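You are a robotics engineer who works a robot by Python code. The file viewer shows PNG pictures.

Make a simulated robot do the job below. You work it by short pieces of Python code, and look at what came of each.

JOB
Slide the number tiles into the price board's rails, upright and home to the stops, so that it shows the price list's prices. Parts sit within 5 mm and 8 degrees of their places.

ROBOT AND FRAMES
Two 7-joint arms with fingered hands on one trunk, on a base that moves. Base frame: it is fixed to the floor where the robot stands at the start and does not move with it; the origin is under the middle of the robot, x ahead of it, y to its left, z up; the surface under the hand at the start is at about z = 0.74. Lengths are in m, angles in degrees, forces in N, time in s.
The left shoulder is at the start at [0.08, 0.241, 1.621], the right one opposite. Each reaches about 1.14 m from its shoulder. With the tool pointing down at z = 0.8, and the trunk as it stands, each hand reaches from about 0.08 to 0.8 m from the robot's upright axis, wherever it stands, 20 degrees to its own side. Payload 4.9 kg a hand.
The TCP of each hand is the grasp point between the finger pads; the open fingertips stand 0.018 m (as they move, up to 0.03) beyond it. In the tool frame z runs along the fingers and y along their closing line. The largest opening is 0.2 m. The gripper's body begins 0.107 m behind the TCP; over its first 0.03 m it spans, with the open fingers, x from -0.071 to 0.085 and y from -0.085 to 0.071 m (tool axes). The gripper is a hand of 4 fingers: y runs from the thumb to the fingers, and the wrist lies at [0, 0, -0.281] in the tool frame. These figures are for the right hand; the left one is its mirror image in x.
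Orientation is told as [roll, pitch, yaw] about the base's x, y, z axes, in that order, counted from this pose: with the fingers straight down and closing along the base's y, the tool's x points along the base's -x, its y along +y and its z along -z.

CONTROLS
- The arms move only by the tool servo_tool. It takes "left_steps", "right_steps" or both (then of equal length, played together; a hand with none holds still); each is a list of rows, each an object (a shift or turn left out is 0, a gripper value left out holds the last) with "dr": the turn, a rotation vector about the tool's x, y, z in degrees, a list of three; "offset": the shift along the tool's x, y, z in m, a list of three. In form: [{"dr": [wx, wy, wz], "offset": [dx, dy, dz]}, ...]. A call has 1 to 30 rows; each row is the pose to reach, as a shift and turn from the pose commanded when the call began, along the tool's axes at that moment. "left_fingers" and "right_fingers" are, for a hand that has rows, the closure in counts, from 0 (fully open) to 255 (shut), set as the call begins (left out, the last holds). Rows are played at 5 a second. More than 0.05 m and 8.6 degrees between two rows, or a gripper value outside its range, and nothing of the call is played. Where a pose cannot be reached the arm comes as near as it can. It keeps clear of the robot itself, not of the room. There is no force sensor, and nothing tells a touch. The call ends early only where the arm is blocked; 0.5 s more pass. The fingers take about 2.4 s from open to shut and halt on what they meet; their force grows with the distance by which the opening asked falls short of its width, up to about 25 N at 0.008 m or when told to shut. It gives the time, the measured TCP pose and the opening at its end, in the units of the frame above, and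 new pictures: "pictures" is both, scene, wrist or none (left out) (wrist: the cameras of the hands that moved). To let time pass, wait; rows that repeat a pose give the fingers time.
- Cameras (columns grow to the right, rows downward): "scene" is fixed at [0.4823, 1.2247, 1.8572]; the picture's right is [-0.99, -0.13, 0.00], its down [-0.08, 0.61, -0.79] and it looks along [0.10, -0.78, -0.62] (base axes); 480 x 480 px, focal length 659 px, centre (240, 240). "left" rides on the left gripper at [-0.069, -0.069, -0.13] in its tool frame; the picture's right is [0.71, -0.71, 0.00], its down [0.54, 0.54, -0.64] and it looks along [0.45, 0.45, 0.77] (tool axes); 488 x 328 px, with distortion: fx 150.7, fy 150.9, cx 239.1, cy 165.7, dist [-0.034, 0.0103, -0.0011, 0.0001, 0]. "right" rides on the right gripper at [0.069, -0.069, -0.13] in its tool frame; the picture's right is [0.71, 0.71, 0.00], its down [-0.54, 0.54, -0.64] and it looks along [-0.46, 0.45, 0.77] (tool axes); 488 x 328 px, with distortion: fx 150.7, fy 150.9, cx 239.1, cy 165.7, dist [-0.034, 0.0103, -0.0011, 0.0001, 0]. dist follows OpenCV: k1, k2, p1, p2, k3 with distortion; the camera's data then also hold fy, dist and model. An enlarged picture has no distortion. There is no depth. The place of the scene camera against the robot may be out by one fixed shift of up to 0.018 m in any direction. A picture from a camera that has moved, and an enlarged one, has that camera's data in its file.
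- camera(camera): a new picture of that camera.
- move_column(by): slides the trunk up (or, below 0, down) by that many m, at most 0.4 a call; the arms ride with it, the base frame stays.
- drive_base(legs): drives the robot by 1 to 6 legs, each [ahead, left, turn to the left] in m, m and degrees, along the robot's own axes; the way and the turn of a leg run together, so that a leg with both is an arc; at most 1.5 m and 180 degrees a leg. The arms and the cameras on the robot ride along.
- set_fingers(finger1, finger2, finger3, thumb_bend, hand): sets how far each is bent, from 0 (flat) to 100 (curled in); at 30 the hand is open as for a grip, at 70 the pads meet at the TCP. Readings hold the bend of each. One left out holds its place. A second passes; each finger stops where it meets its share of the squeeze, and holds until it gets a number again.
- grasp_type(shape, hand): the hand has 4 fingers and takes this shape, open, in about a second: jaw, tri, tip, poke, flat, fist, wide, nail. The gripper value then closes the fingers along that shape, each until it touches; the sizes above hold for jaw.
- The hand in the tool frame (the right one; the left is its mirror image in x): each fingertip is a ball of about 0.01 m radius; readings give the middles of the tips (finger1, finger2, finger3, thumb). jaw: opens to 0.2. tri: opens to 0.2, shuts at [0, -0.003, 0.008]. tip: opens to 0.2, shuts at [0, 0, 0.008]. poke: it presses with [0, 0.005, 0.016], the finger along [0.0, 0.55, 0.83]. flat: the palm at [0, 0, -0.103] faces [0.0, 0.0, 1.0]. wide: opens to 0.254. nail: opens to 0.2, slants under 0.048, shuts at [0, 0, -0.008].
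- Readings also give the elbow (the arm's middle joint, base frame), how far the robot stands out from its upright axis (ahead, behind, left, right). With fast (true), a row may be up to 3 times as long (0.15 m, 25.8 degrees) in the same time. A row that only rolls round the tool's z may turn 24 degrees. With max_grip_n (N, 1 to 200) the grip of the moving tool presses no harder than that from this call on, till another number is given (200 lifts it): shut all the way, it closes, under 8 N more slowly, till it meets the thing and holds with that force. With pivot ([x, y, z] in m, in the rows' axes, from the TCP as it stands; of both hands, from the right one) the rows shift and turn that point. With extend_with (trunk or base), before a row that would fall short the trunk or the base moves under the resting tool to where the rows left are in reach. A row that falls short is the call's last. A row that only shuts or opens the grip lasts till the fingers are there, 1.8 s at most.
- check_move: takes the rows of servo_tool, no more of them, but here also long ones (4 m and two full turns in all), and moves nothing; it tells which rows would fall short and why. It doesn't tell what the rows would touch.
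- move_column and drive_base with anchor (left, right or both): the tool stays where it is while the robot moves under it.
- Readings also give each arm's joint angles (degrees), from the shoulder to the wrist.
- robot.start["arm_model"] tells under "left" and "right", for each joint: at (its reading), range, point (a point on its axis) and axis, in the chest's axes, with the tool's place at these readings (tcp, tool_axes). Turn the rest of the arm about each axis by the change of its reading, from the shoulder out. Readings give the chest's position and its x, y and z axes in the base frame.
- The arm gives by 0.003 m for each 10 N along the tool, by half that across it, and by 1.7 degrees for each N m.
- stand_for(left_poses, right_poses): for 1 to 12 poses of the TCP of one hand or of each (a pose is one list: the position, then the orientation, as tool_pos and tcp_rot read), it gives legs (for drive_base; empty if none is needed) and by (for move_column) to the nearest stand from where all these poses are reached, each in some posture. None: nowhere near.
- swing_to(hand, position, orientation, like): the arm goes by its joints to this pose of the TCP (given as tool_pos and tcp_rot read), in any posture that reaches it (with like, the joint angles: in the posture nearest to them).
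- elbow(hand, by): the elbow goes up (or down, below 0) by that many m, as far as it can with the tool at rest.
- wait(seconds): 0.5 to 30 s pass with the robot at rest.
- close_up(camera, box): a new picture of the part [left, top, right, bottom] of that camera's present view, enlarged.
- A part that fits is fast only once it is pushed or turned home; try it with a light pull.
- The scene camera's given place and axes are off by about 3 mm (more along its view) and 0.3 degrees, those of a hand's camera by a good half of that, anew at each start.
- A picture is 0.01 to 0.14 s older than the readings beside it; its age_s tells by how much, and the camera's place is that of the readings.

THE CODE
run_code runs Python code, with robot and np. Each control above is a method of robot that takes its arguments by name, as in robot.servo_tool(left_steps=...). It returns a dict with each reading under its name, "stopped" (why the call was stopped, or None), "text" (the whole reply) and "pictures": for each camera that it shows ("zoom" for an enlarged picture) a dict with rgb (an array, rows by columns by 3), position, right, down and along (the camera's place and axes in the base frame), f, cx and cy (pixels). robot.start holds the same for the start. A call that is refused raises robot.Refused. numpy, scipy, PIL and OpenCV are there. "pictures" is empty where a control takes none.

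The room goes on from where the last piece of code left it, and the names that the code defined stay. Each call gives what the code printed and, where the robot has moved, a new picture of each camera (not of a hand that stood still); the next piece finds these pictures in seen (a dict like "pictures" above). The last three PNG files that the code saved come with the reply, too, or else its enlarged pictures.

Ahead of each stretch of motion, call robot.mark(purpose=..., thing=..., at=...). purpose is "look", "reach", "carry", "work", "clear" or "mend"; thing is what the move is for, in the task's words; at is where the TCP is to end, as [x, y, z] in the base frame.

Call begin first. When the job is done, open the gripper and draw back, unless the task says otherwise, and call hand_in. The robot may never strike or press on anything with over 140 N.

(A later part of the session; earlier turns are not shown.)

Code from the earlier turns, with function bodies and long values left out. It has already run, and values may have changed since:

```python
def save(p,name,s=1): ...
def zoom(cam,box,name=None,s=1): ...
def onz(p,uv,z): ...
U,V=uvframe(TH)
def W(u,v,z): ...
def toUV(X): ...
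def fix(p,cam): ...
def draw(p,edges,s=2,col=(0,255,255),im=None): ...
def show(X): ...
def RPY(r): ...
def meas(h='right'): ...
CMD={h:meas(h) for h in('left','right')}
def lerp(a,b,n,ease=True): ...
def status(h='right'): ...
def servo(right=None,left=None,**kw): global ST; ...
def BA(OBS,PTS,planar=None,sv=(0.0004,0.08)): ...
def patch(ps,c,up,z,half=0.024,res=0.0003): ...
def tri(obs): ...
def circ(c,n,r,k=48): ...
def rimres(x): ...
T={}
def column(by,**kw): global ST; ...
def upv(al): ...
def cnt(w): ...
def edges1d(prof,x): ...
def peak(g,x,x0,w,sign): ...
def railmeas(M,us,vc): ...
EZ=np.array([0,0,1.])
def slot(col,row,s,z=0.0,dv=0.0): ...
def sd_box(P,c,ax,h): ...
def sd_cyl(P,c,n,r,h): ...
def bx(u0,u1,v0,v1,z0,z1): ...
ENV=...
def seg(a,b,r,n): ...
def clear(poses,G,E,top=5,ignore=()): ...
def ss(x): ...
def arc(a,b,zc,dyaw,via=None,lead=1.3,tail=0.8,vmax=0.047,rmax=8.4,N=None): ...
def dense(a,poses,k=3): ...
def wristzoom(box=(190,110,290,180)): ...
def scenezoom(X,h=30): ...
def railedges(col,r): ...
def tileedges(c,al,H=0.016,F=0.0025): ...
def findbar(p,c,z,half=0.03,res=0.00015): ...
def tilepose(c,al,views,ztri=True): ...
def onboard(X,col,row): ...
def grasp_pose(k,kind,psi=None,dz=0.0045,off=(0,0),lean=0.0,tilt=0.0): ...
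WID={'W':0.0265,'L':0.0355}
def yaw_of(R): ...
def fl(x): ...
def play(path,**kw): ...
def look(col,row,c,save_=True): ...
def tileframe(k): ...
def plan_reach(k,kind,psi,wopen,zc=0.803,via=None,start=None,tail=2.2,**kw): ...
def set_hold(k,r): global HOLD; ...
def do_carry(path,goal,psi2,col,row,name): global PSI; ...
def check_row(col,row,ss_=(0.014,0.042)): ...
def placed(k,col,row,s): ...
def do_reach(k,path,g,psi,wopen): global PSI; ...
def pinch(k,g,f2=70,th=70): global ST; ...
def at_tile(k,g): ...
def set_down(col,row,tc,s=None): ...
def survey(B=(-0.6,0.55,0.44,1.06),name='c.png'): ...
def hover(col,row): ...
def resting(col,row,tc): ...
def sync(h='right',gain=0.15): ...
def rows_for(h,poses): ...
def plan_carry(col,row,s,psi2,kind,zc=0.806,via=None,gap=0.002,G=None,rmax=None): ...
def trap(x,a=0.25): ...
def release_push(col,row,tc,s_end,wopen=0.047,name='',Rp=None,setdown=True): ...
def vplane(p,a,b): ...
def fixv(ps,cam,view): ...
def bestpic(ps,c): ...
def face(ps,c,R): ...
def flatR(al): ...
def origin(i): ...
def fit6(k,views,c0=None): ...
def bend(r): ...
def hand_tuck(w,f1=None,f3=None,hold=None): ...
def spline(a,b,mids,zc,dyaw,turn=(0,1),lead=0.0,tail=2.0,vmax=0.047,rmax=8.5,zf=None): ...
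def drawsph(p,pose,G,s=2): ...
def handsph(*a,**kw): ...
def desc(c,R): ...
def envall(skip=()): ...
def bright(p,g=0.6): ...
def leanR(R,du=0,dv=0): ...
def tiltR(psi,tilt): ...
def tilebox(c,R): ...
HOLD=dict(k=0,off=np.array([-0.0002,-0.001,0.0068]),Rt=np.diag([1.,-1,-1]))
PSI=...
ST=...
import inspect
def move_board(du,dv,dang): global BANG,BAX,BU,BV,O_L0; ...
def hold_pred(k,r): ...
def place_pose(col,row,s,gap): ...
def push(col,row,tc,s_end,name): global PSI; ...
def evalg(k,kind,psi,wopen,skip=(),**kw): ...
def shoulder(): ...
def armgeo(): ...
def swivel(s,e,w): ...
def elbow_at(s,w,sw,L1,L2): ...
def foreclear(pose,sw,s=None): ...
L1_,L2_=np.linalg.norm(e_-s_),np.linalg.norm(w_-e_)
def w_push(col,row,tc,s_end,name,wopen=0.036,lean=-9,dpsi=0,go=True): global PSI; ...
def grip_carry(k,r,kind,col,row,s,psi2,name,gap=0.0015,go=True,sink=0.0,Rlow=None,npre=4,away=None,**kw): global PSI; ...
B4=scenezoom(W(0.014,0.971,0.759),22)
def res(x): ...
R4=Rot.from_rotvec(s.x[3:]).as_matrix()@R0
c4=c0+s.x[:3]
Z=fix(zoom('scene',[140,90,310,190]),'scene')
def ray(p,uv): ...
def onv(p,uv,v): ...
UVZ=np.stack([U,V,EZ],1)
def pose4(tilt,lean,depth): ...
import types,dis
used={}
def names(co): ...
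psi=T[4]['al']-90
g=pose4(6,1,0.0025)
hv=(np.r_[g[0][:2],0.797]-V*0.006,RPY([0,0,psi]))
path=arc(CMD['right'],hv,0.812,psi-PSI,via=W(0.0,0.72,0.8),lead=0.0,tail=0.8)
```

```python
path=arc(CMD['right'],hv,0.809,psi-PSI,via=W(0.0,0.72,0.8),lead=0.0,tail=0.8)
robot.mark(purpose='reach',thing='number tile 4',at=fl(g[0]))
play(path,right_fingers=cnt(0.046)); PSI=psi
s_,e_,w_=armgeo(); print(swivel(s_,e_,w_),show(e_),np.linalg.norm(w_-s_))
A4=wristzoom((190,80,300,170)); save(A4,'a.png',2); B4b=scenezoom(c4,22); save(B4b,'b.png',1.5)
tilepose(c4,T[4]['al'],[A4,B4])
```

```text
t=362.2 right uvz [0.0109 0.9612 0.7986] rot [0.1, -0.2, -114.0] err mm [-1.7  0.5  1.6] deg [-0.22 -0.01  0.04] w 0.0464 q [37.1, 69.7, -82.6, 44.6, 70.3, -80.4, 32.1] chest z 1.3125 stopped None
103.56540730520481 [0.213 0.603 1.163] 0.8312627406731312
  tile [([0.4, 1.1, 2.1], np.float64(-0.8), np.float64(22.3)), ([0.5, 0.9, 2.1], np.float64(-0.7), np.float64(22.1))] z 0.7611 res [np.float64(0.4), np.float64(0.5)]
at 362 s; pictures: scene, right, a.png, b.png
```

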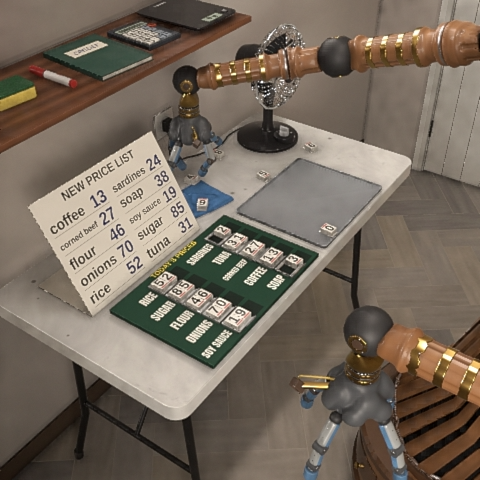

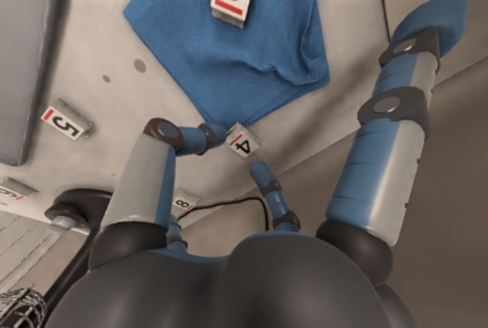

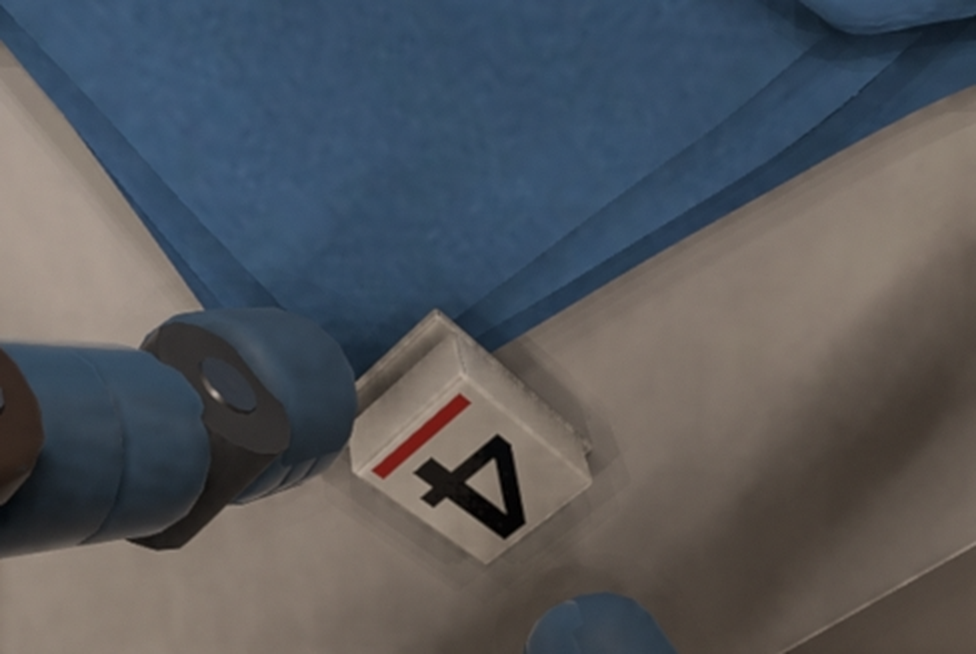

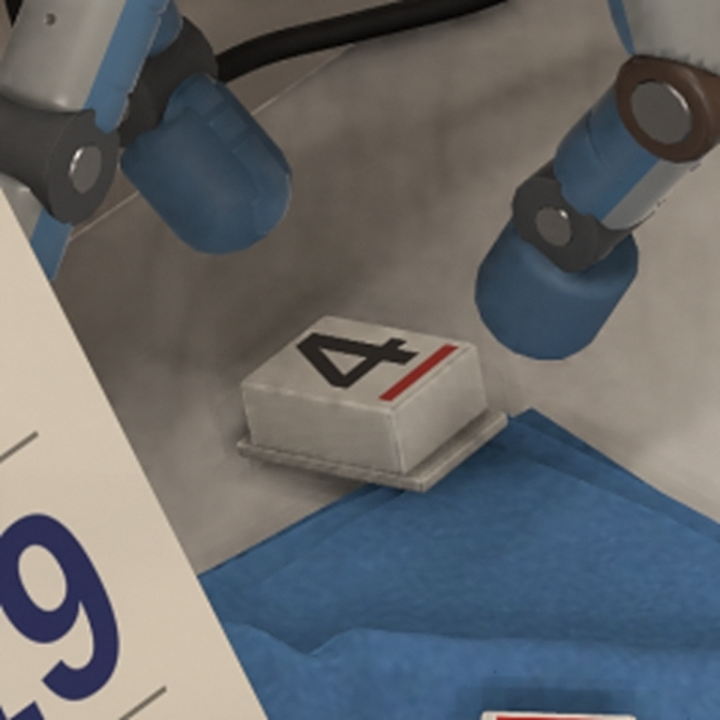

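```python
wr=fix(robot.camera(camera='right')['pictures']['right'],'right'); WR4=wr
for nm,q in [('wrinkle',(300,72)),('corner',(330,82)),('edge',(280,104)),('near corner',(125,14)),('by tile',(215,128))]: print(nm,show(onz(wr,np.array(q,float),0.746)))
g=pose4(6,1,0.0025)
for nm,pt in (('f1 up',(0.145,0,-0.012)),('f1 sunk',(0.116,0,0.006))): print(nm,show(g[0]+g[1]@np.array(pt)))
column(-0.11,anchor='both')
print(ST['text'].split('right_elbow')[1][:160])
s_,e_,w_=armgeo(); print(swivel(s_,e_,w_),show(e_),np.linalg.norm(w_-s_))
path=lerp(CMD['right'],g,6)
print(clear(dense(CMD['right'],path),handsph(0.046),envall(),8))
print(robot.check_move(right_steps=rows_for('right',path))['text'].split('\n')[0])
```

```text
wrinkle [-0.087  0.948  0.746]
corner [-0.106  0.978  0.746]
edge [-0.053  0.962  0.746]
near corner [0.004 0.808 0.746]
by tile [0.026 0.931 0.746]
f1 up [-0.134  0.963  0.779]
f1 sunk [-0.105  0.963  0.761]
t=364.6 left uvz [-0.5839  0.13    0.804 ] rot [0.0, -0.2, 50.0] err mm [ 0.9  1.2 -1. ] deg [ 0.15 -0.13  0.  ] w 0.1997 q [105.3, 67.6, -99.8, 137.9, 67.6, -100.0, 172.5] chest z 1.2058 stopped None
t=364.6 right uvz [0.011  0.9617 0.799 ] rot [0.1, -0.2, -114.1] err mm [-1.3  0.2  2. ] deg [-0.22 -0.01 -0.06] w 0.0464 q [40.8, 75.8, -80.9, 53.9, 73.1, -88.7, 36.4] chest z 1.2058 stopped None
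: [0.438, -0.4971, 1.1043]
trunk travel left (down, up): [-0.221, 0.619]
robot x, y, heading: [-0.0018, -0.0007, 0.1]
stands out: [0.933, 0.3, 0.74, 0.596]
ches
103.06663789320723 [0.244 0.616 1.104] 0.8082841372718316
[('f2tip/table', 3.1, 17), ('f2tip/T4', 4.3, 14), ('thtip/cloth', 4.5, 17), ('thtip/F4', 4.8, 17), ('thtip/T4', 5.2, 17), ('f2tip/F4', 6.9, 17), ('thtip/table', 10.0, 17), ('th/T4', 11.5, 17)]
every row is in reach
at 365 s; pictures: scene
```

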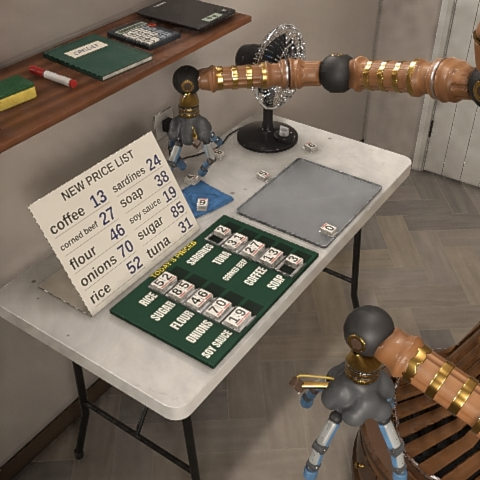

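```python
g=pose4(6.5,3,0.0027); g=(g[0]+U*0.0004+V*0.0008,g[1])
path=lerp(CMD['right'],g,6)
print(clear(dense(CMD['right'],path),handsph(0.046),envall(),8))
ck=robot.check_move(right_steps=rows_for('right',path))['text'].split('\n')[0]; print(ck); assert 'every row' in ck
play(path)
A4=wristzoom(); save(A4,'a.png',1.5); B4b=scenezoom(c4,22); save(B4b,'b.png',1.5)
q=tilepose(c4,T[4]['al'],[A4,B4]); p,R=meas(); print('tile in tool',(R.T@(c4+U*0.0004+V*0.001-p)*1000).round(1))
print([ (show(p+R@np.array(t))) for t in ST['right_fingertips']])
```

```text
[('f2tip/table', 2.6, 17), ('thtip/F4', 4.4, 17), ('thtip/T4', 4.4, 17), ('thtip/cloth', 4.6, 17), ('f2tip/T4', 4.8, 13), ('f2tip/F4', 7.2, 17), ('f3/T13', 8.8, 17), ('thtip/table', 10.1, 17)]
every row is in reach
t=366.3 right uvz [0.0129 0.9702 0.7662] rot [-6.4, 3.1, -114.4] err mm [-0.4 -1.6  1.9] deg [ 0.06 -0.15 -0.03] w 0.0464 q [33.0, 75.2, -77.7, 34.5, 77.1, -88.9, 24.6] chest z 1.2058 stopped None
  tile [([1.2, 1.5, 1.5], np.float64(-0.8), np.float64(22.3)), ([1.2, 1.5, 1.5], np.float64(-0.7), np.float64(22.1))] z 0.7605 res [np.float64(0.1), np.float64(0.1)]
tile in tool [1.7 0.2 7.3]
[array([-0.132,  0.965,  0.787]), array([0.011, 1.001, 0.755]), array([0.159, 0.978, 0.771]), array([0.014, 0.937, 0.761])]
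at 366 s; pictures: scene, right, a.png, b.png
```

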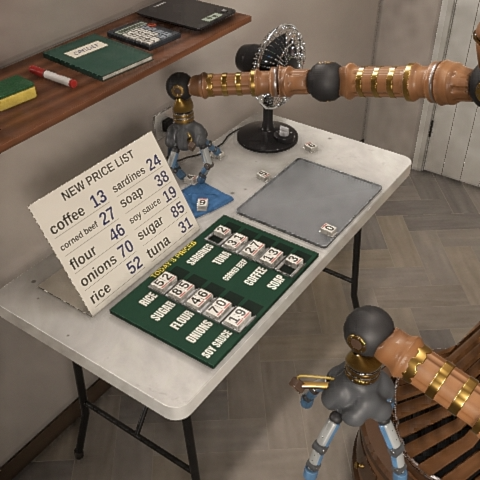

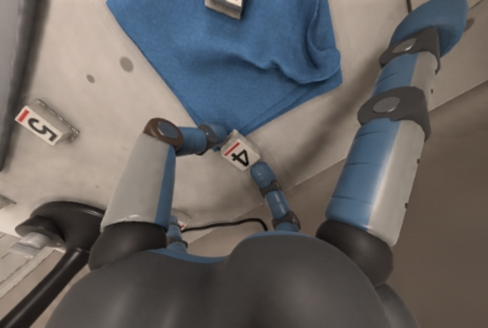

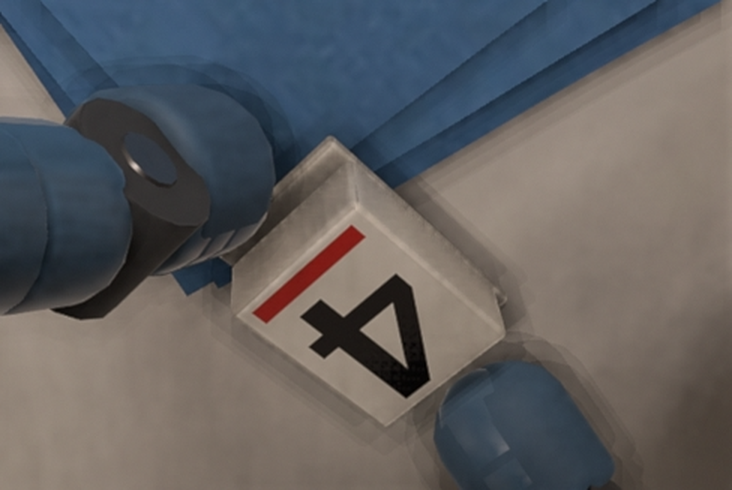

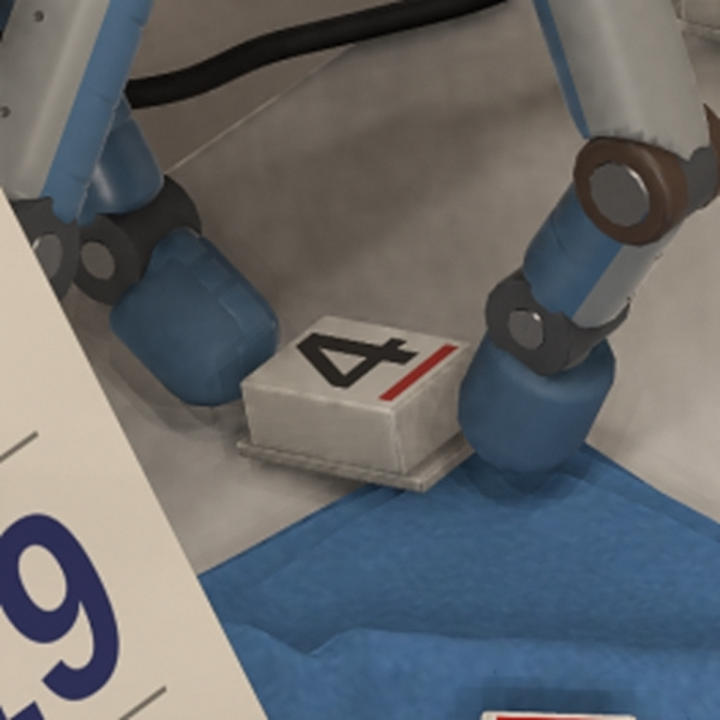

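```python
r=(c4+U*0.001+V*0.0012,-24.7); R4keep=T[4].pop('R')
hold_pred(4,r); HOLD['off'][2]=0.0058
c0_=CMD['right']; low=(c0_[0]-EZ*0.0013,c0_[1])
lift=[(low[0]+EZ*0.006,low[1]),(low[0]+EZ*0.016-V*0.001,low[1]),(low[0]+EZ*0.028-V*0.004,low[1])]
goal=place_pose('R',0,0.085,0.001)
pth=spline(lift[-1],goal,[W(0.005,0.86,0),W(-0.045,0.755,0)],0.812,yaw_of(goal[1])-psi,tail=1.8)
print(len(pth),clear(dense(lift[-1],pth),handsph(WID['L'],(0.116,0.006),hold='L'),envall([4]),10))
print(clear(dense(lift[-1],pth),handsph(WID['L'],hold='L'),{n:ENV[n] for n in('card','cardfoot','shelf')},3))
print(robot.check_move(right_steps=rows_for('right',lift+pth))['text'].split('\n')[0])
```

```text
10 [('held/board', 4.1, 29), ('f2tip/board', 5.6, 29), ('thtip/board', 5.6, 29), ('f1/board', 7.1, 29), ('held/wallR01', 8.3, 29), ('held/wallR0-1', 8.4, 29), ('held/wallR11', 13.0, 29), ('held/T3', 13.1, 26), ('f2tip/wallR01', 13.4, 29), ('held/F3', 13.6, 29)]
[('f1/card', 15.5, 9), ('body/shelf', 25.9, 9), ('f2/card', 52.6, 29)]
every row is in reach
at 366 s; pictures: scene
```

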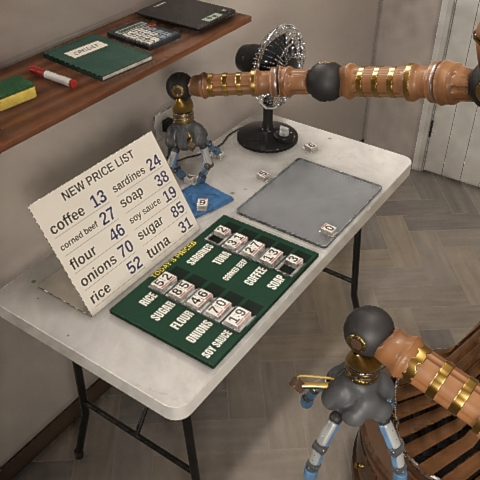

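```python
robot.mark(purpose='carry',thing='number tile 4',at=fl(goal[0]))
servo(right=[low]*3+lift,right_fingers=cnt(WID['L']-0.008))
print(ST['right_fingertips'],ST['right_bend'])
p,R=meas(); cpred=p+R@HOLD['off']
A4=wristzoom((180,90,310,190)); save(A4,'a.png',1.5); B4b=scenezoom(c4+EZ*0.012,28); save(B4b,'b.png',1.5)
q=tilepose(cpred,-24.7,[A4,B4b]); 
if q: print((R.T@(q[0]-p)*1000).round(1),q[1])
```

```text
t=368.1 right uvz [0.0128 0.9663 0.7933] rot [-6.4, 3.0, -114.4] err mm [-0.2 -1.6  2.3] deg [-0.03 -0.11 -0.03] w 0.0353 q [35.2, 76.0, -76.9, 39.5, 76.7, -91.4, 27.3] chest z 1.2057 stopped None
[[0.1232, 0.0003, 0.0027], [0.0, 0.0252, 0.0071], [-0.1232, 0.0001, 0.0036], [-0.0002, -0.0264, 0.0071]] [21.0, 64.0, 21.0, 63.0]
  tile [([-0.6, -1.3, 0.0], np.float64(-0.1), np.float64(22.3))] 
[ 1.7 -1.   6. ] -24.783995660544246
at 368 s; pictures: scene, right, a.png, b.png
```

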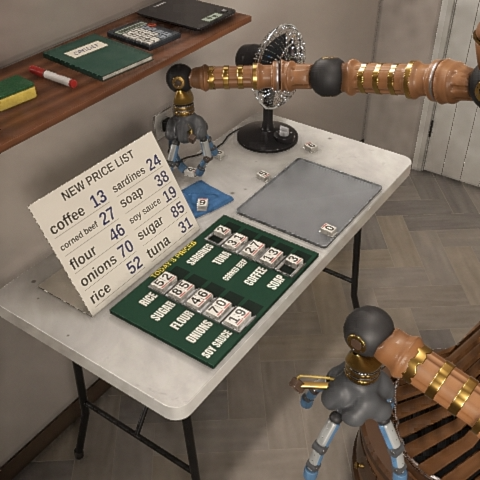

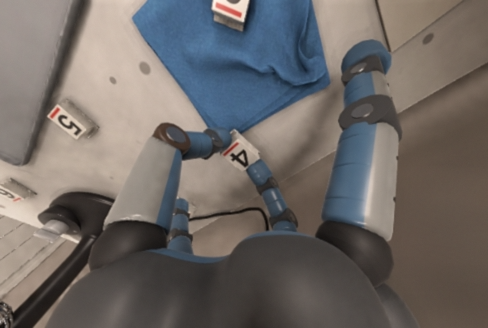

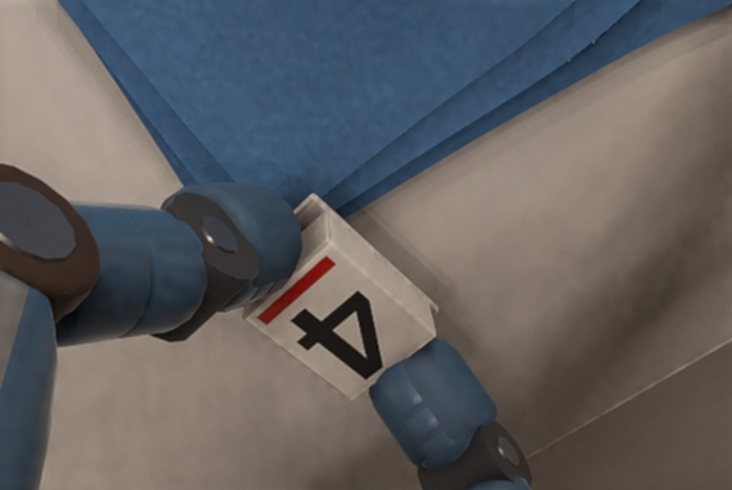

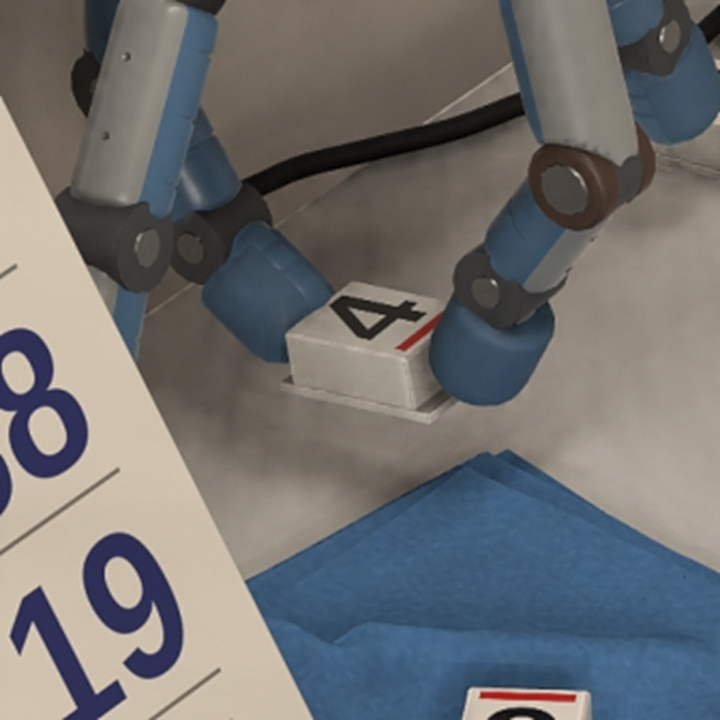

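```python
goal=place_pose('R',0,0.085,0.0005)
pth=spline(CMD['right'],goal,[W(0.005,0.86,0),W(-0.045,0.755,0)],0.811,yaw_of(goal[1])-psi,tail=2.2,vmax=0.042)
print(len(pth),clear(dense(CMD['right'],pth),handsph(WID['L'],(0.116,0.006),hold='L'),envall([4]),6))
play(pth); PSI=yaw_of(goal[1])
rh=hover('R',0)
s_,e_,w_=armgeo(); print(swivel(s_,e_,w_),show(e_))
```

```text
12 [('held/board', 3.6, 35), ('f2tip/board', 5.1, 35), ('thtip/board', 5.1, 35), ('f1/board', 6.6, 35), ('held/wallR01', 8.2, 35), ('held/wallR0-1', 8.2, 35)]
t=371.5 right uvz [-0.1228  0.723   0.779 ] rot [-0.3, 0.0, -116.6] err mm [-0.2 -1.5  0.7] deg [ 0.13  0.27 -0.06] w 0.0353 q [45.5, 67.1, -85.9, 96.6, 67.8, -96.2, 75.6] chest z 1.2031 stopped None
  tile [([0.8, 0.5, 0.1], np.float64(1.3), np.float64(22.8)), ([0.7, 0.1, 0.1], np.float64(2.2), np.float64(23.1))] z 0.7733 res [np.float64(0.6), np.float64(0.6)]
  tile [([0.8, 0.6, 0.0], np.float64(1.3), np.float64(22.8)), ([0.8, 0.2, 0.0], np.float64(2.2), np.float64(23.1))] 
  on board s,dv,z [87.2, 0.9, 773.2] angle 1.7
109.59781967637649 [0.271 0.586 1.03 ]
at 371 s; pictures: scene, right, a.png, b.png
```

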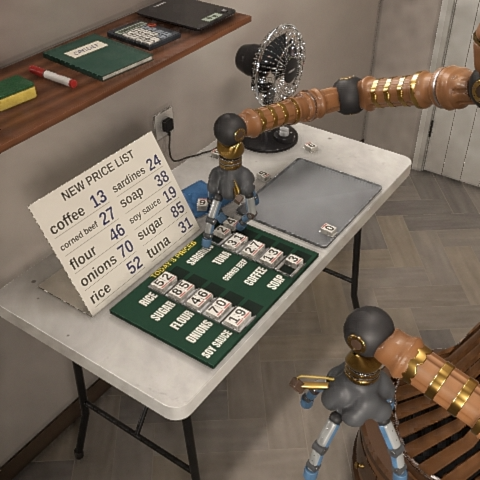

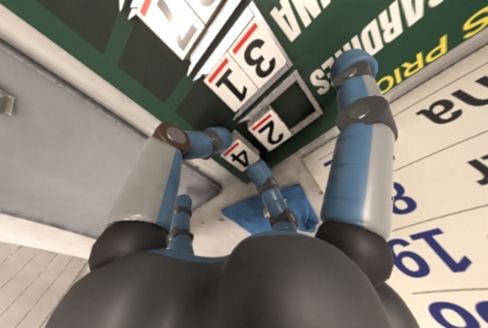

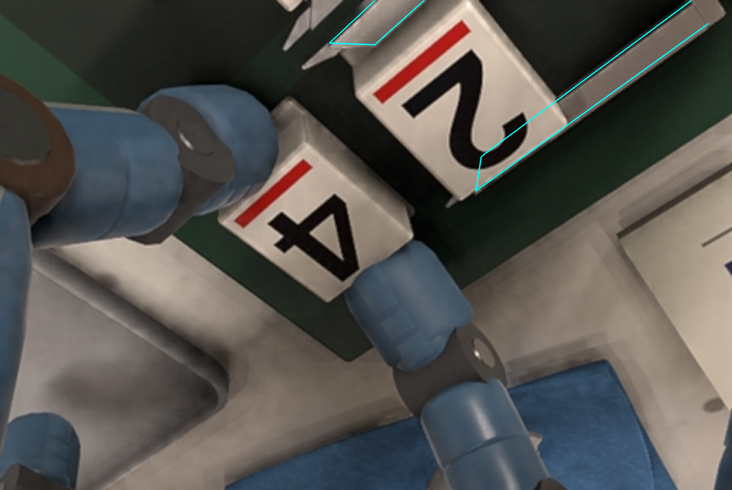

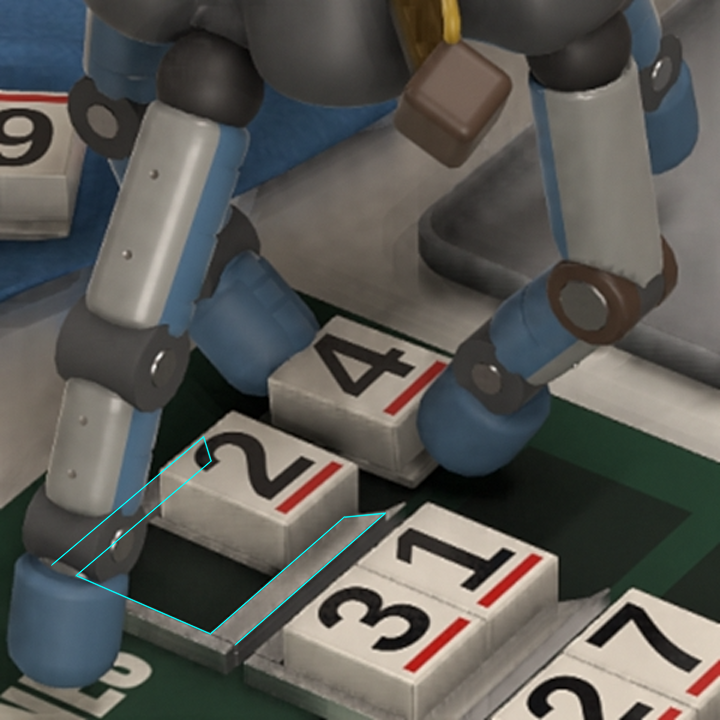

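```python
push('R',0,rh[0],0.0402,'number tile 4')
o=check_row('R',0)
placed(3,'R',0,0.014); placed(4,'R',0,0.042)
B13=scenezoom(T[13]['c'],24); save(B13,'c.png',1.5); tilepose(T[13]['c'],T[13]['al'],[B13],False)
s_,e_,w_=armgeo(); print(swivel(s_,e_,w_),show(e_))
```

```text
t=373.6 right uvz [-0.0911  0.7245  0.7795] rot [0.1, -0.3, -116.9] err mm [ 0.3 -2.4  2.7] deg [-0.31  0.05  0.3 ] w 0.0459 q [49.4, 66.6, -86.5, 99.4, 67.0, -96.9, 74.9] chest z 1.2031 stopped None
t=376.7 right uvz [-0.1365  0.7221  0.8009] rot [0.2, -0.3, -117.0] err mm [-1.6 -1.5  0.1] deg [-0.36 -0.04  0.2 ] w 0.0078 q [43.4, 68.7, -84.3, 96.7, 69.0, -97.7, 77.8] chest z 1.2028 stopped None
   [[0.1458, 0.0, -0.013], [0.0003, 0.0144, 0.0077], [-0.1466, 0.0001, -0.013], [0.0001, -0.0141, 0.0097]] [0.0, 68.0, 0.0, 68.0]
  tile [([0.3, -0.2, 0.0], np.float64(-0.0), np.float64(22.1))] 
  s,dv [14.3 -0.2] angle -0.0
  tile [([0.2, -0.5, 0.0], np.float64(0.1), np.float64(22.2))] 
  s,dv [42.2 -0.5] angle 0.1
  tile [([-0.1, -0.0, 0.0], np.float64(-0.1), np.float64(22.1))] 
109.39870752065302 [0.256 0.594 1.042]
at 377 s; pictures: scene, right, a.png, b.png, c.png
```

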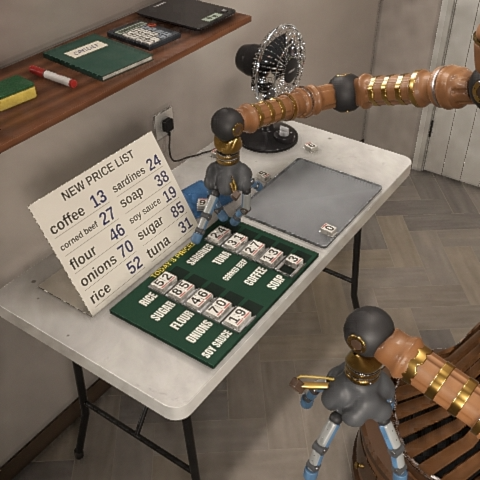

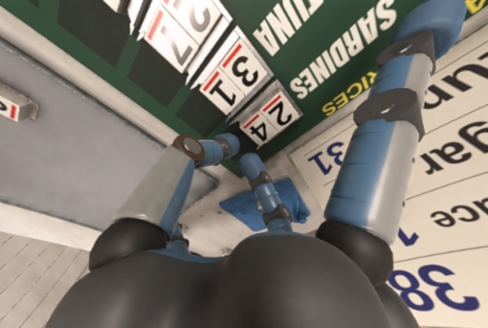

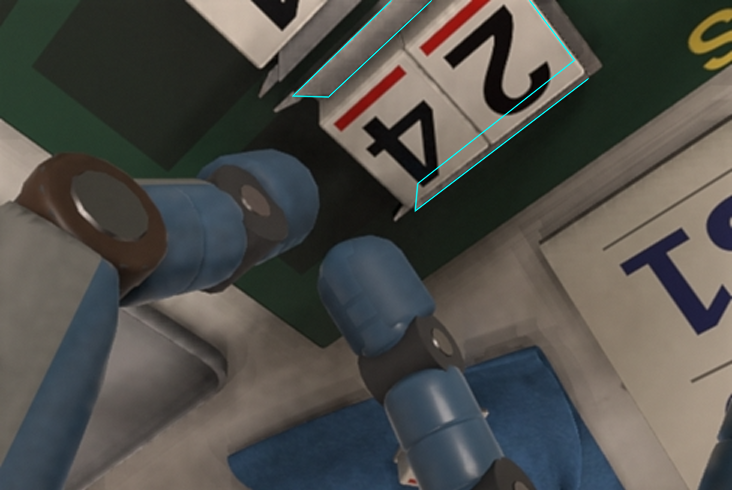

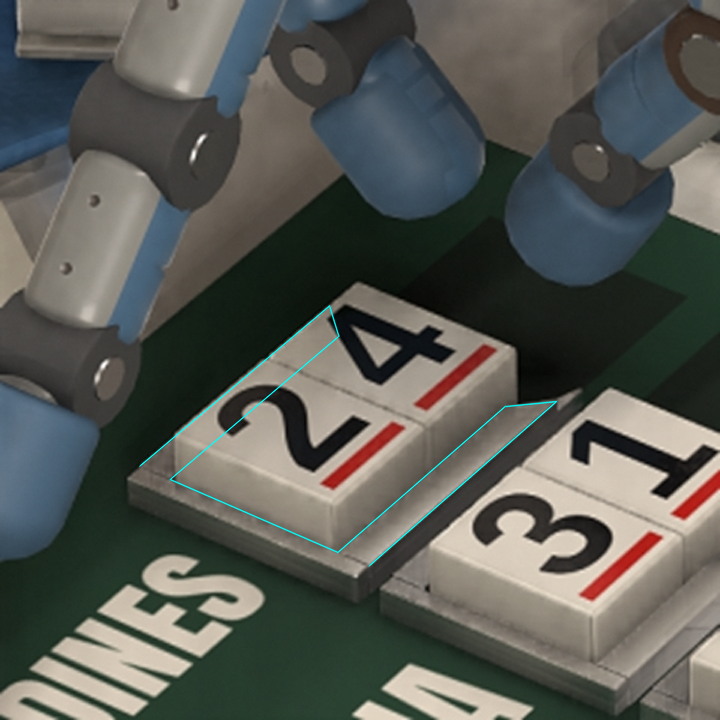

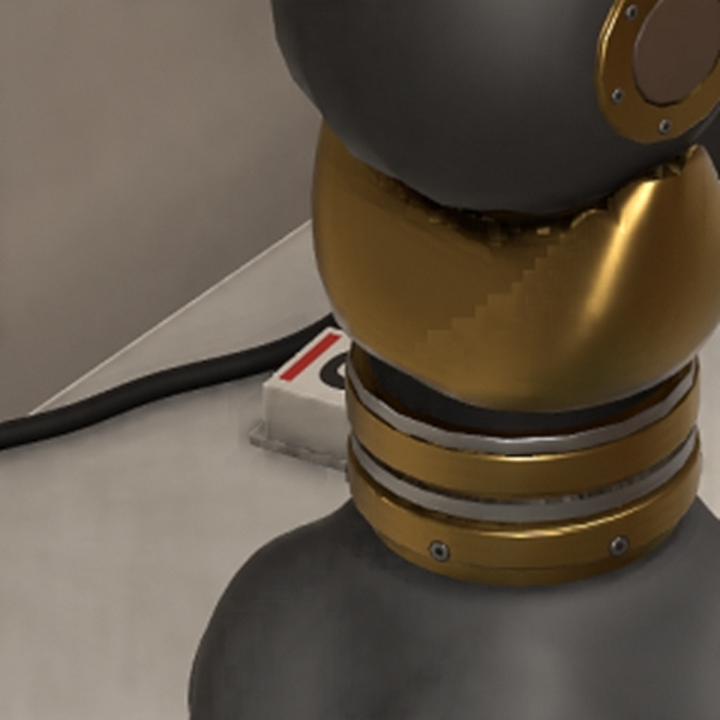

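```python
k=13
cp=[(330,560),(355,554),(380,547),(400,541),(420,532),(440,514),(465,495)]
cordP=[onz(Z,np.array(q)/2,0.743) for q in cp]; print([show(x).tolist() for x in cordP])
im=draw(WR4,list(zip(cordP[:-1],cordP[1:])),3); save(im,'a.png')
def foreclear(pose,sw,zs=None):
    s=np.array([0.076,-0.2355,ST['chest position'][2] if zs is None else zs]); w=pose[0]-pose[1][:,2]*0.281; e=elbow_at(s,w,sw,L1_,L2_)
    xs=np.linspace(0,1,30); P=np.array([w+(e-w)*x for x in xs]); rad=0.045+0.015*xs
    return round(float((sd_cyl(P[None],*ENV['cage'][1:])[0]-rad).min()*1000)),round(float(np.linalg.norm(w-s)),3)
psi=T[k]['al']-270
for lean in (-4,-5,-6):
    g=grasp_pose(k,'L',psi,dz=0.005,lean=lean); print(lean,show(g[0]-g[1][:,2]*0.281))
    for zs in (1.203,1.28): print('  ',zs,[(sw,foreclear(g,sw,zs)) for sw in (0,30,60,90,110)])
    evalg(k,'L',psi,0.046,dz=0.005,lean=lean)
```

```text
[[0.154, 1.05, 0.743], [0.167, 1.042, 0.743], [0.182, 1.034, 0.743], [0.194, 1.029, 0.743], [0.209, 1.025, 0.743], [0.232, 1.028, 0.743], [0.259, 1.028, 0.743]]
-4 [0.163 0.992 1.041]
   1.203 [(0, (39, 0.833)), (30, (29, 0.833)), (60, (7, 0.833)), (90, (-8, 0.833)), (110, (-10, 0.833))]
   1.28 [(0, (39, 0.851)), (30, (33, 0.851)), (60, (22, 0.851)), (90, (12, 0.851)), (110, (9, 0.851))]
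13 L -112 {'dz': 0.005, 'lean': -4} 
   open [('f2tip/cord', -5.2), ('f2/cord', 5.3), ('f3/fanbase2', 8.0)] 
   half [('f2tip/cord', -5.1), ('f1/table', 3.2), ('f3/fanbase', 4.4)] 
   sunk [('f2tip/cord', -5.1), ('f3/fanbase', -4.6), ('f1/table', -3.8)]
-5 [0.158 0.991 1.041]
   1.203 [(0, (44, 0.833)), (30, (33, 0.833)), (60, (10, 0.833)), (90, (-5, 0.833)), (110, (-7, 0.833))]
   1.28 [(0, (44, 0.851)), (30, (37, 0.851)), (60, (25, 0.851)), (90, (15, 0.851)), (110, (13, 0.851))]
13 L -112 {'dz': 0.005, 'lean': -5} 
   open [('f2tip/cord', -5.2), ('f2/cord', 5.3), ('f1/table', 8.7)] 
   half [('f2tip/cord', -5.1), ('f1/table', 0.9), ('f2/cord', 5.3)] 
   sunk [('f1/table', -5.8), ('f2tip/cord', -5.1), ('f3/fanbase', -2.6)]
-6 [0.153 0.991 1.04 ]
   1.203 [(0, (48, 0.833)), (30, (36, 0.833)), (60, (14, 0.833)), (90, (-2, 0.833)), (110, (-3, 0.833))]
   1.28 [(0, (48, 0.851)), (30, (41, 0.851)), (60, (29, 0.851)), (90, (18, 0.851)), (110, (16, 0.851))]
13 L -112 {'dz': 0.005, 'lean': -6} 
   open [('f2tip/cord', -5.2), ('f2/cord', 5.3), ('f1/table', 6.2)] 
   half [('f2tip/cord', -5.1), ('f1/table', -1.4), ('f2/cord', 5.3)] 
   sunk [('f1/table', -7.8), ('f2tip/cord', -5.1), ('f3/fanbase', -0.6)]
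at 377 s; pictures: a.png
```

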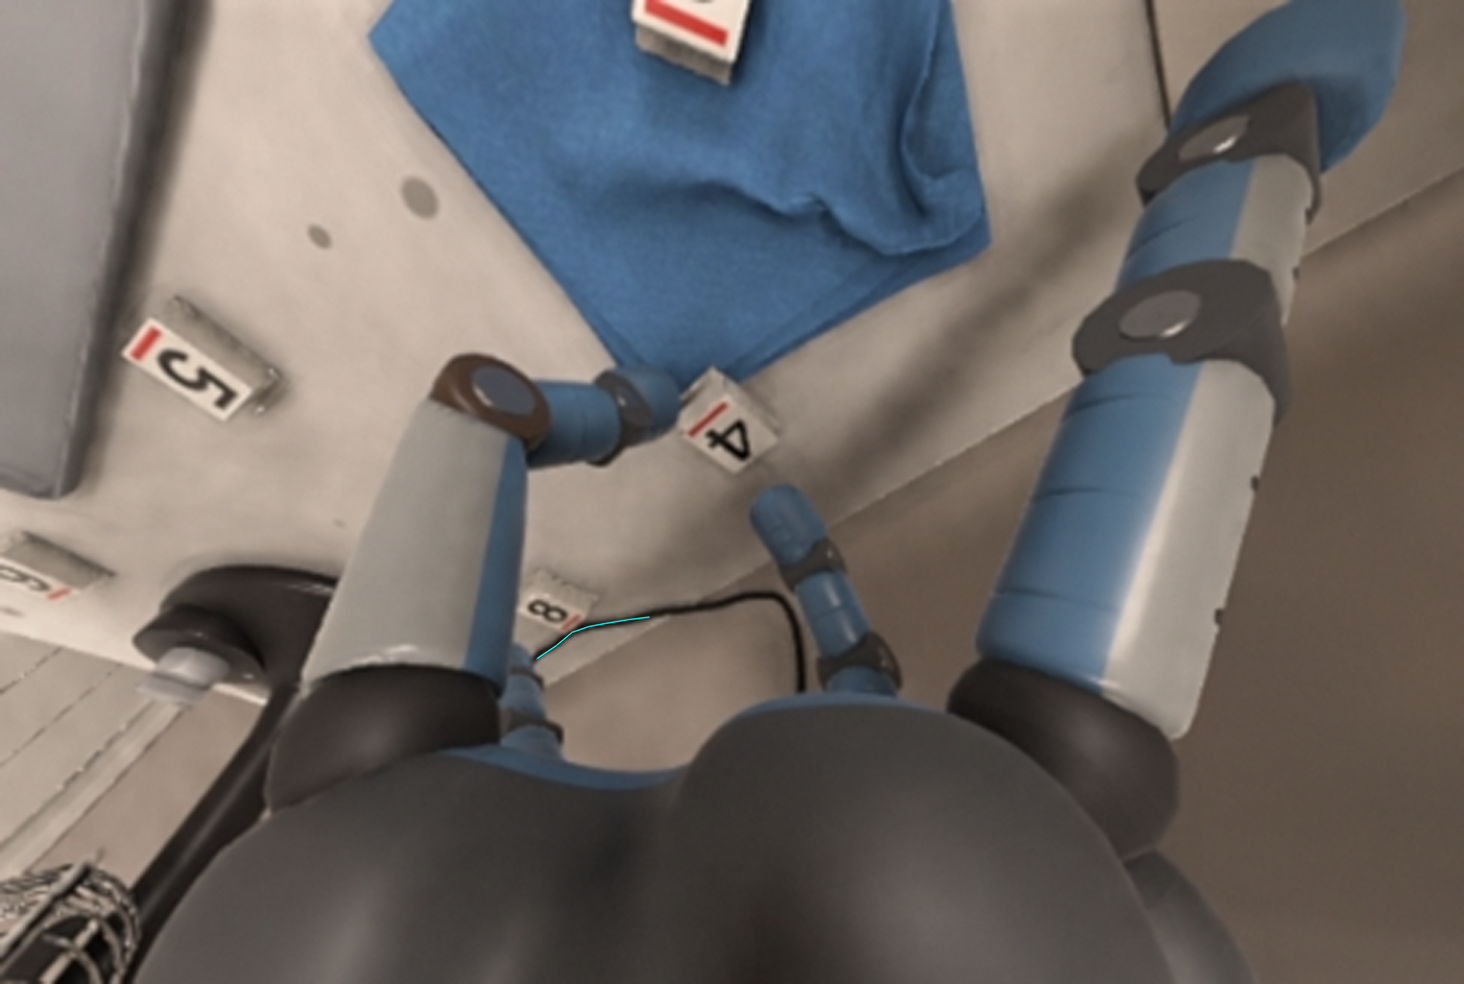

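```python
ENV.pop('cord')
for i_,(a_,b_) in enumerate(zip(cordP[:-1],cordP[1:])):
    d_=b_-a_; ENV[f'cord{i_}_']=('c',(a_+b_)/2,d_/np.linalg.norm(d_),0.0033,np.linalg.norm(d_)/2+0.001)
g=grasp_pose(k,'L',psi,dz=0.005,lean=-4.5,off=(0.002,0.002)); print(show(g[0]))
evalg(k,'L',psi,0.045,dz=0.005,lean=-4.5,off=(0.002,0.002))
robot.mark(purpose='reach',thing='number tile 8',at=fl(g[0]))
column(0.07)
ST=robot.elbow(hand='right',by=0.2); status('right'); print(ST['stopped'])
s_,e_,w_=armgeo(); print(swivel(s_,e_,w_),show(e_))
```

```text
[0.181 0.991 0.761]
13 L -112 {'dz': 0.005, 'lean': -4.5, 'off': (0.002, 0.002)} 
   open [('f2tip/cord1_', 1.5), ('f2tip/cord2_', 1.5), ('f2tip/cord3_', 6.3)] 
   half [('f1/table', 2.0), ('f2tip/cord2_', 4.8), ('f2tip/cord1_', 5.0)] 
   sunk [('f1/table', -4.8), ('f3/fanbase', -3.6), ('f2tip/cord2_', 4.8)]
t=378.2 left uvz [-0.5839  0.1305  0.8737] rot [0.0, -0.1, 50.0] err mm [ 1.3  1.  -1.3] deg [ 0.08 -0.06  0.  ] w 0.1997 q [105.3, 67.6, -99.6, 138.1, 67.8, -100.2, 172.6] chest z 1.2725 stopped None
t=378.2 right uvz [-0.1385  0.7214  0.8702] rot [0.1, -0.3, -117.0] err mm [-1.1  0.8 -0.6] deg [-0.31  0.05  0.2 ] w 0.0078 q [43.4, 68.6, -84.3, 96.5, 68.9, -97.7, 77.7] chest z 1.2725 stopped None
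t=380.3 right uvz [-0.1382  0.7215  0.8713] rot [0.1, -0.3, -117.0] err mm [-1.2  0.5  0.5] deg [-0.31  0.05  0.2 ] w 0.0078 q [39.4, 95.9, -112.0, 96.4, 93.4, -67.6, 82.3] chest z 1.279 stopped None
None
70.22589712495635 [0.24  0.623 1.31 ]
at 380 s; pictures: scene, right, left
```

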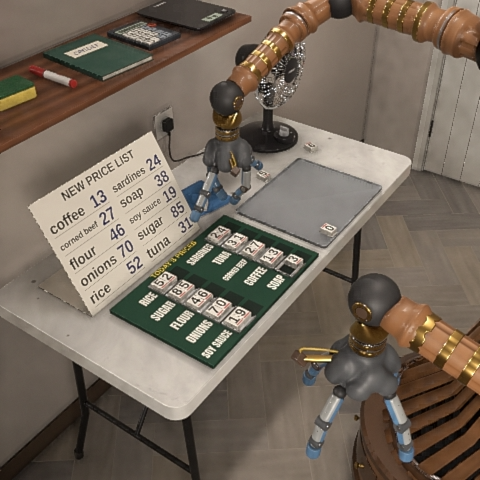

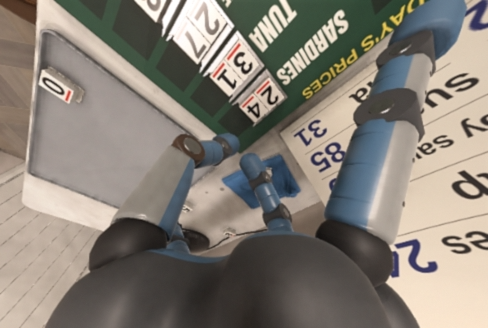

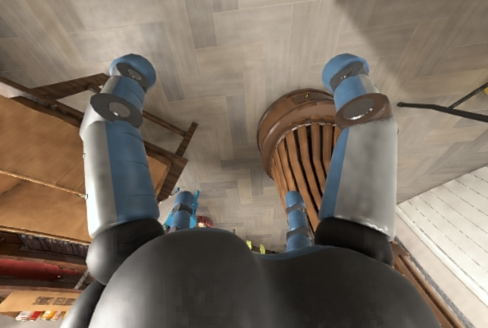

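```python
ZS=fix(zoom('scene',[0,0,270,180]),'scene'); print(ZS['rgb'].shape); save(ZS,'a.png',2)
```

```text
(480, 480, 3)
at 380 s; pictures: a.png
```

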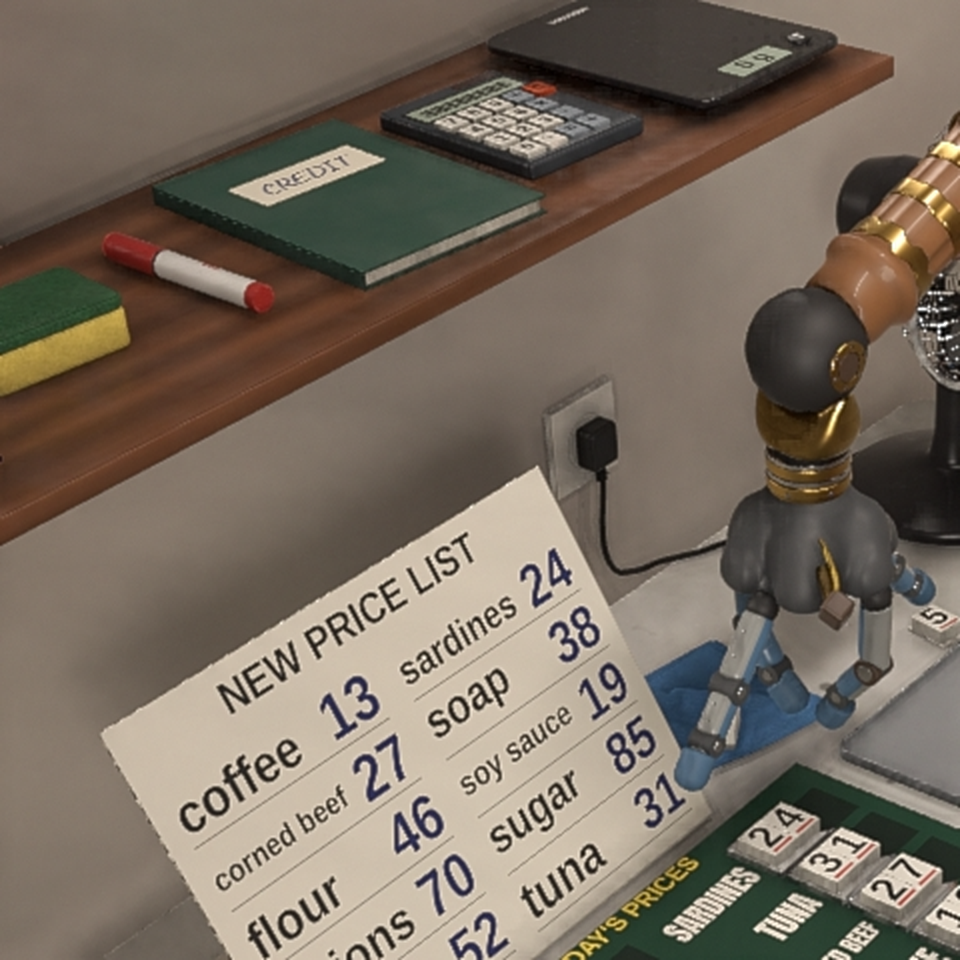

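```python
for q in [(5,246),(250,140),(480,48)]: print('back',show(onv(ZS,np.array(q)/2,1.125)))
zt=np.mean([onv(ZS,np.array(q)/2,1.125)[2] for q in [(5,246),(250,140),(480,48)]])
for q in [(2,515),(893,57)]: print('front',show(onz(ZS,np.array(q)/2,zt)))
F=onz(ZS,np.array((893,57))/2,zt); print('under',show(onv(ZS,np.array((893,80))/2,toUV(F)[1])))
zu=onv(ZS,np.array((893,80))/2,toUV(F)[1])[2]; uf,vf=toUV(F)
ENV['shelf']=('b',W((uf-0.9)/2,(vf+1.13)/2,zu+0.03),UVZ,np.array([(uf+0.9)/2,(1.13-vf)/2,0.03]))
def foreall(pose,sw):
    s=np.array([0.076,-0.2355,ST['chest position'][2]]); w=pose[0]-pose[1][:,2]*0.281; e=elbow_at(s,w,sw,L1_,L2_)
    xs=np.linspace(0,1,30); P=np.array([w+(e-w)*x for x in xs]); rad=0.045+0.015*xs
    return round(float((sd_cyl(P[None],*ENV['cage'][1:])[0]-rad).min()*1000)),round(float((sd_box(P[None],*ENV['shelf'][1:])[0]-rad).min()*1000))
hv=(g[0]+EZ*0.040-U*0.035-V*0.002,g[1])
path=spline(CMD['right'],hv,[W(-0.03,0.79,0),W(0.05,0.90,0)],0.812,psi-PSI,tail=0.3)
print(len(path),clear(dense(CMD['right'],path),handsph(0.045),envall(),6))
for sw in (50,70,90,110): print(sw,[foreall(p,sw) for p in path[2::2]+[hv,g]])
print(robot.check_move(right_steps=rows_for('right',path+[g]))['text'].split('\n')[0])
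```

```text
back [-0.451  1.125  1.239]
back [-0.237  1.125  1.239]
back [0.002 1.125 1.234]
front [-0.677  0.856  1.237]
front [0.155 0.847 1.237]
under [0.155 0.847 1.22 ]
11 [('f1/card', 20.3, 13), ('f2/plug', 28.2, 28), ('f2tip/T13', 35.9, 32), ('thtip/T13', 36.3, 32), ('body/plug', 38.8, 32), ('f2/cord2', 42.0, 28)]
50 [(223, 83), (173, 48), (131, 18), (88, 11), (68, 20), (68, 20), (29, 60)]
70 [(186, 94), (146, 62), (108, 37), (70, 30), (54, 37), (54, 37), (19, 75)]
90 [(166, 103), (129, 78), (92, 58), (58, 50), (44, 53), (44, 53), (13, 88)]
110 [(170, 103), (129, 83), (89, 75), (53, 68), (40, 68), (40, 68), (10, 99)]
every row is in reach
at 380 s; pictures: scene
```

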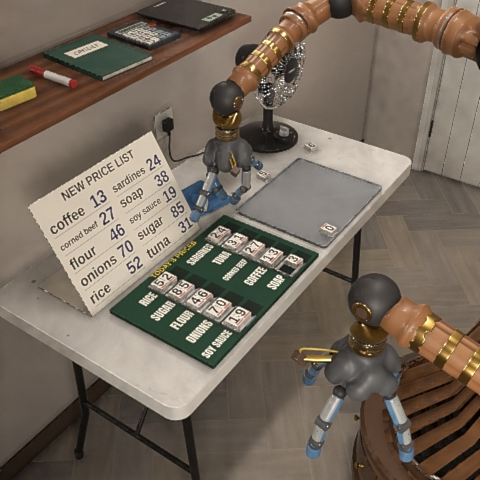

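```python
hv=(np.r_[(g[0]-U*0.035-V*0.002)[:2],0.796],g[1])
path=spline(CMD['right'],hv,[W(-0.025,0.785,0),W(0.055,0.90,0)],0.802,psi-PSI,tail=0.3,vmax=0.044)
print(len(path),clear(dense(CMD['right'],path),handsph(0.045),envall(),6))
for sw in (55,70): print(sw,[foreall(p,sw) for p in path])
play(path,right_fingers=cnt(0.045)); PSI=psi
s_,e_,w_=armgeo(); sw=swivel(s_,e_,w_); print(sw,show(e_),foreall(g,sw),foreall(hv,sw))
A13=wristzoom((170,90,300,200)); save(A13,'a.png',1.5); save(fix(zoom('scene',[190,10,330,170]),'scene'),'b.png',2)
tilepose(T[k]['c'],T[k]['al'],[A13,B13],False)
```

```text
12 [('f1/card', 23.3, 15), ('f2/plug', 28.3, 31), ('f1/T3', 31.6, 8), ('f2tip/T13', 32.1, 35), ('thtip/T13', 32.6, 35), ('thtip/rimB', 33.5, 13)]
55 [(268, 104), (240, 103), (215, 96), (193, 83), (171, 67), (150, 51), (131, 37), (113, 27), (95, 22), (77, 22), (65, 26), (62, 28)]
70 [(225, 108), (206, 110), (187, 106), (170, 94), (151, 79), (132, 64), (114, 52), (98, 42), (81, 36), (65, 36), (54, 39), (53, 40)]
t=383.8 right uvz [0.1473 0.9884 0.7974] rot [0.1, -4.5, -111.6] err mm [-1.7 -1.1  1.4] deg [-0.04 -0.09 -0.04] w 0.0435 q [43.5, 84.5, -113.6, 45.0, 98.8, -71.0, 23.4] chest z 1.2753 stopped None
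69.76176639292021 [0.267 0.617 1.214] (18, 75) (52, 41)
  tile [([0.1, 0.8, 0.0], np.float64(-0.0), np.float64(21.9)), ([-0.1, -0.0, 0.0], np.float64(-0.1), np.float64(22.1))]
at 384 s; pictures: scene, right, a.png, b.png
```

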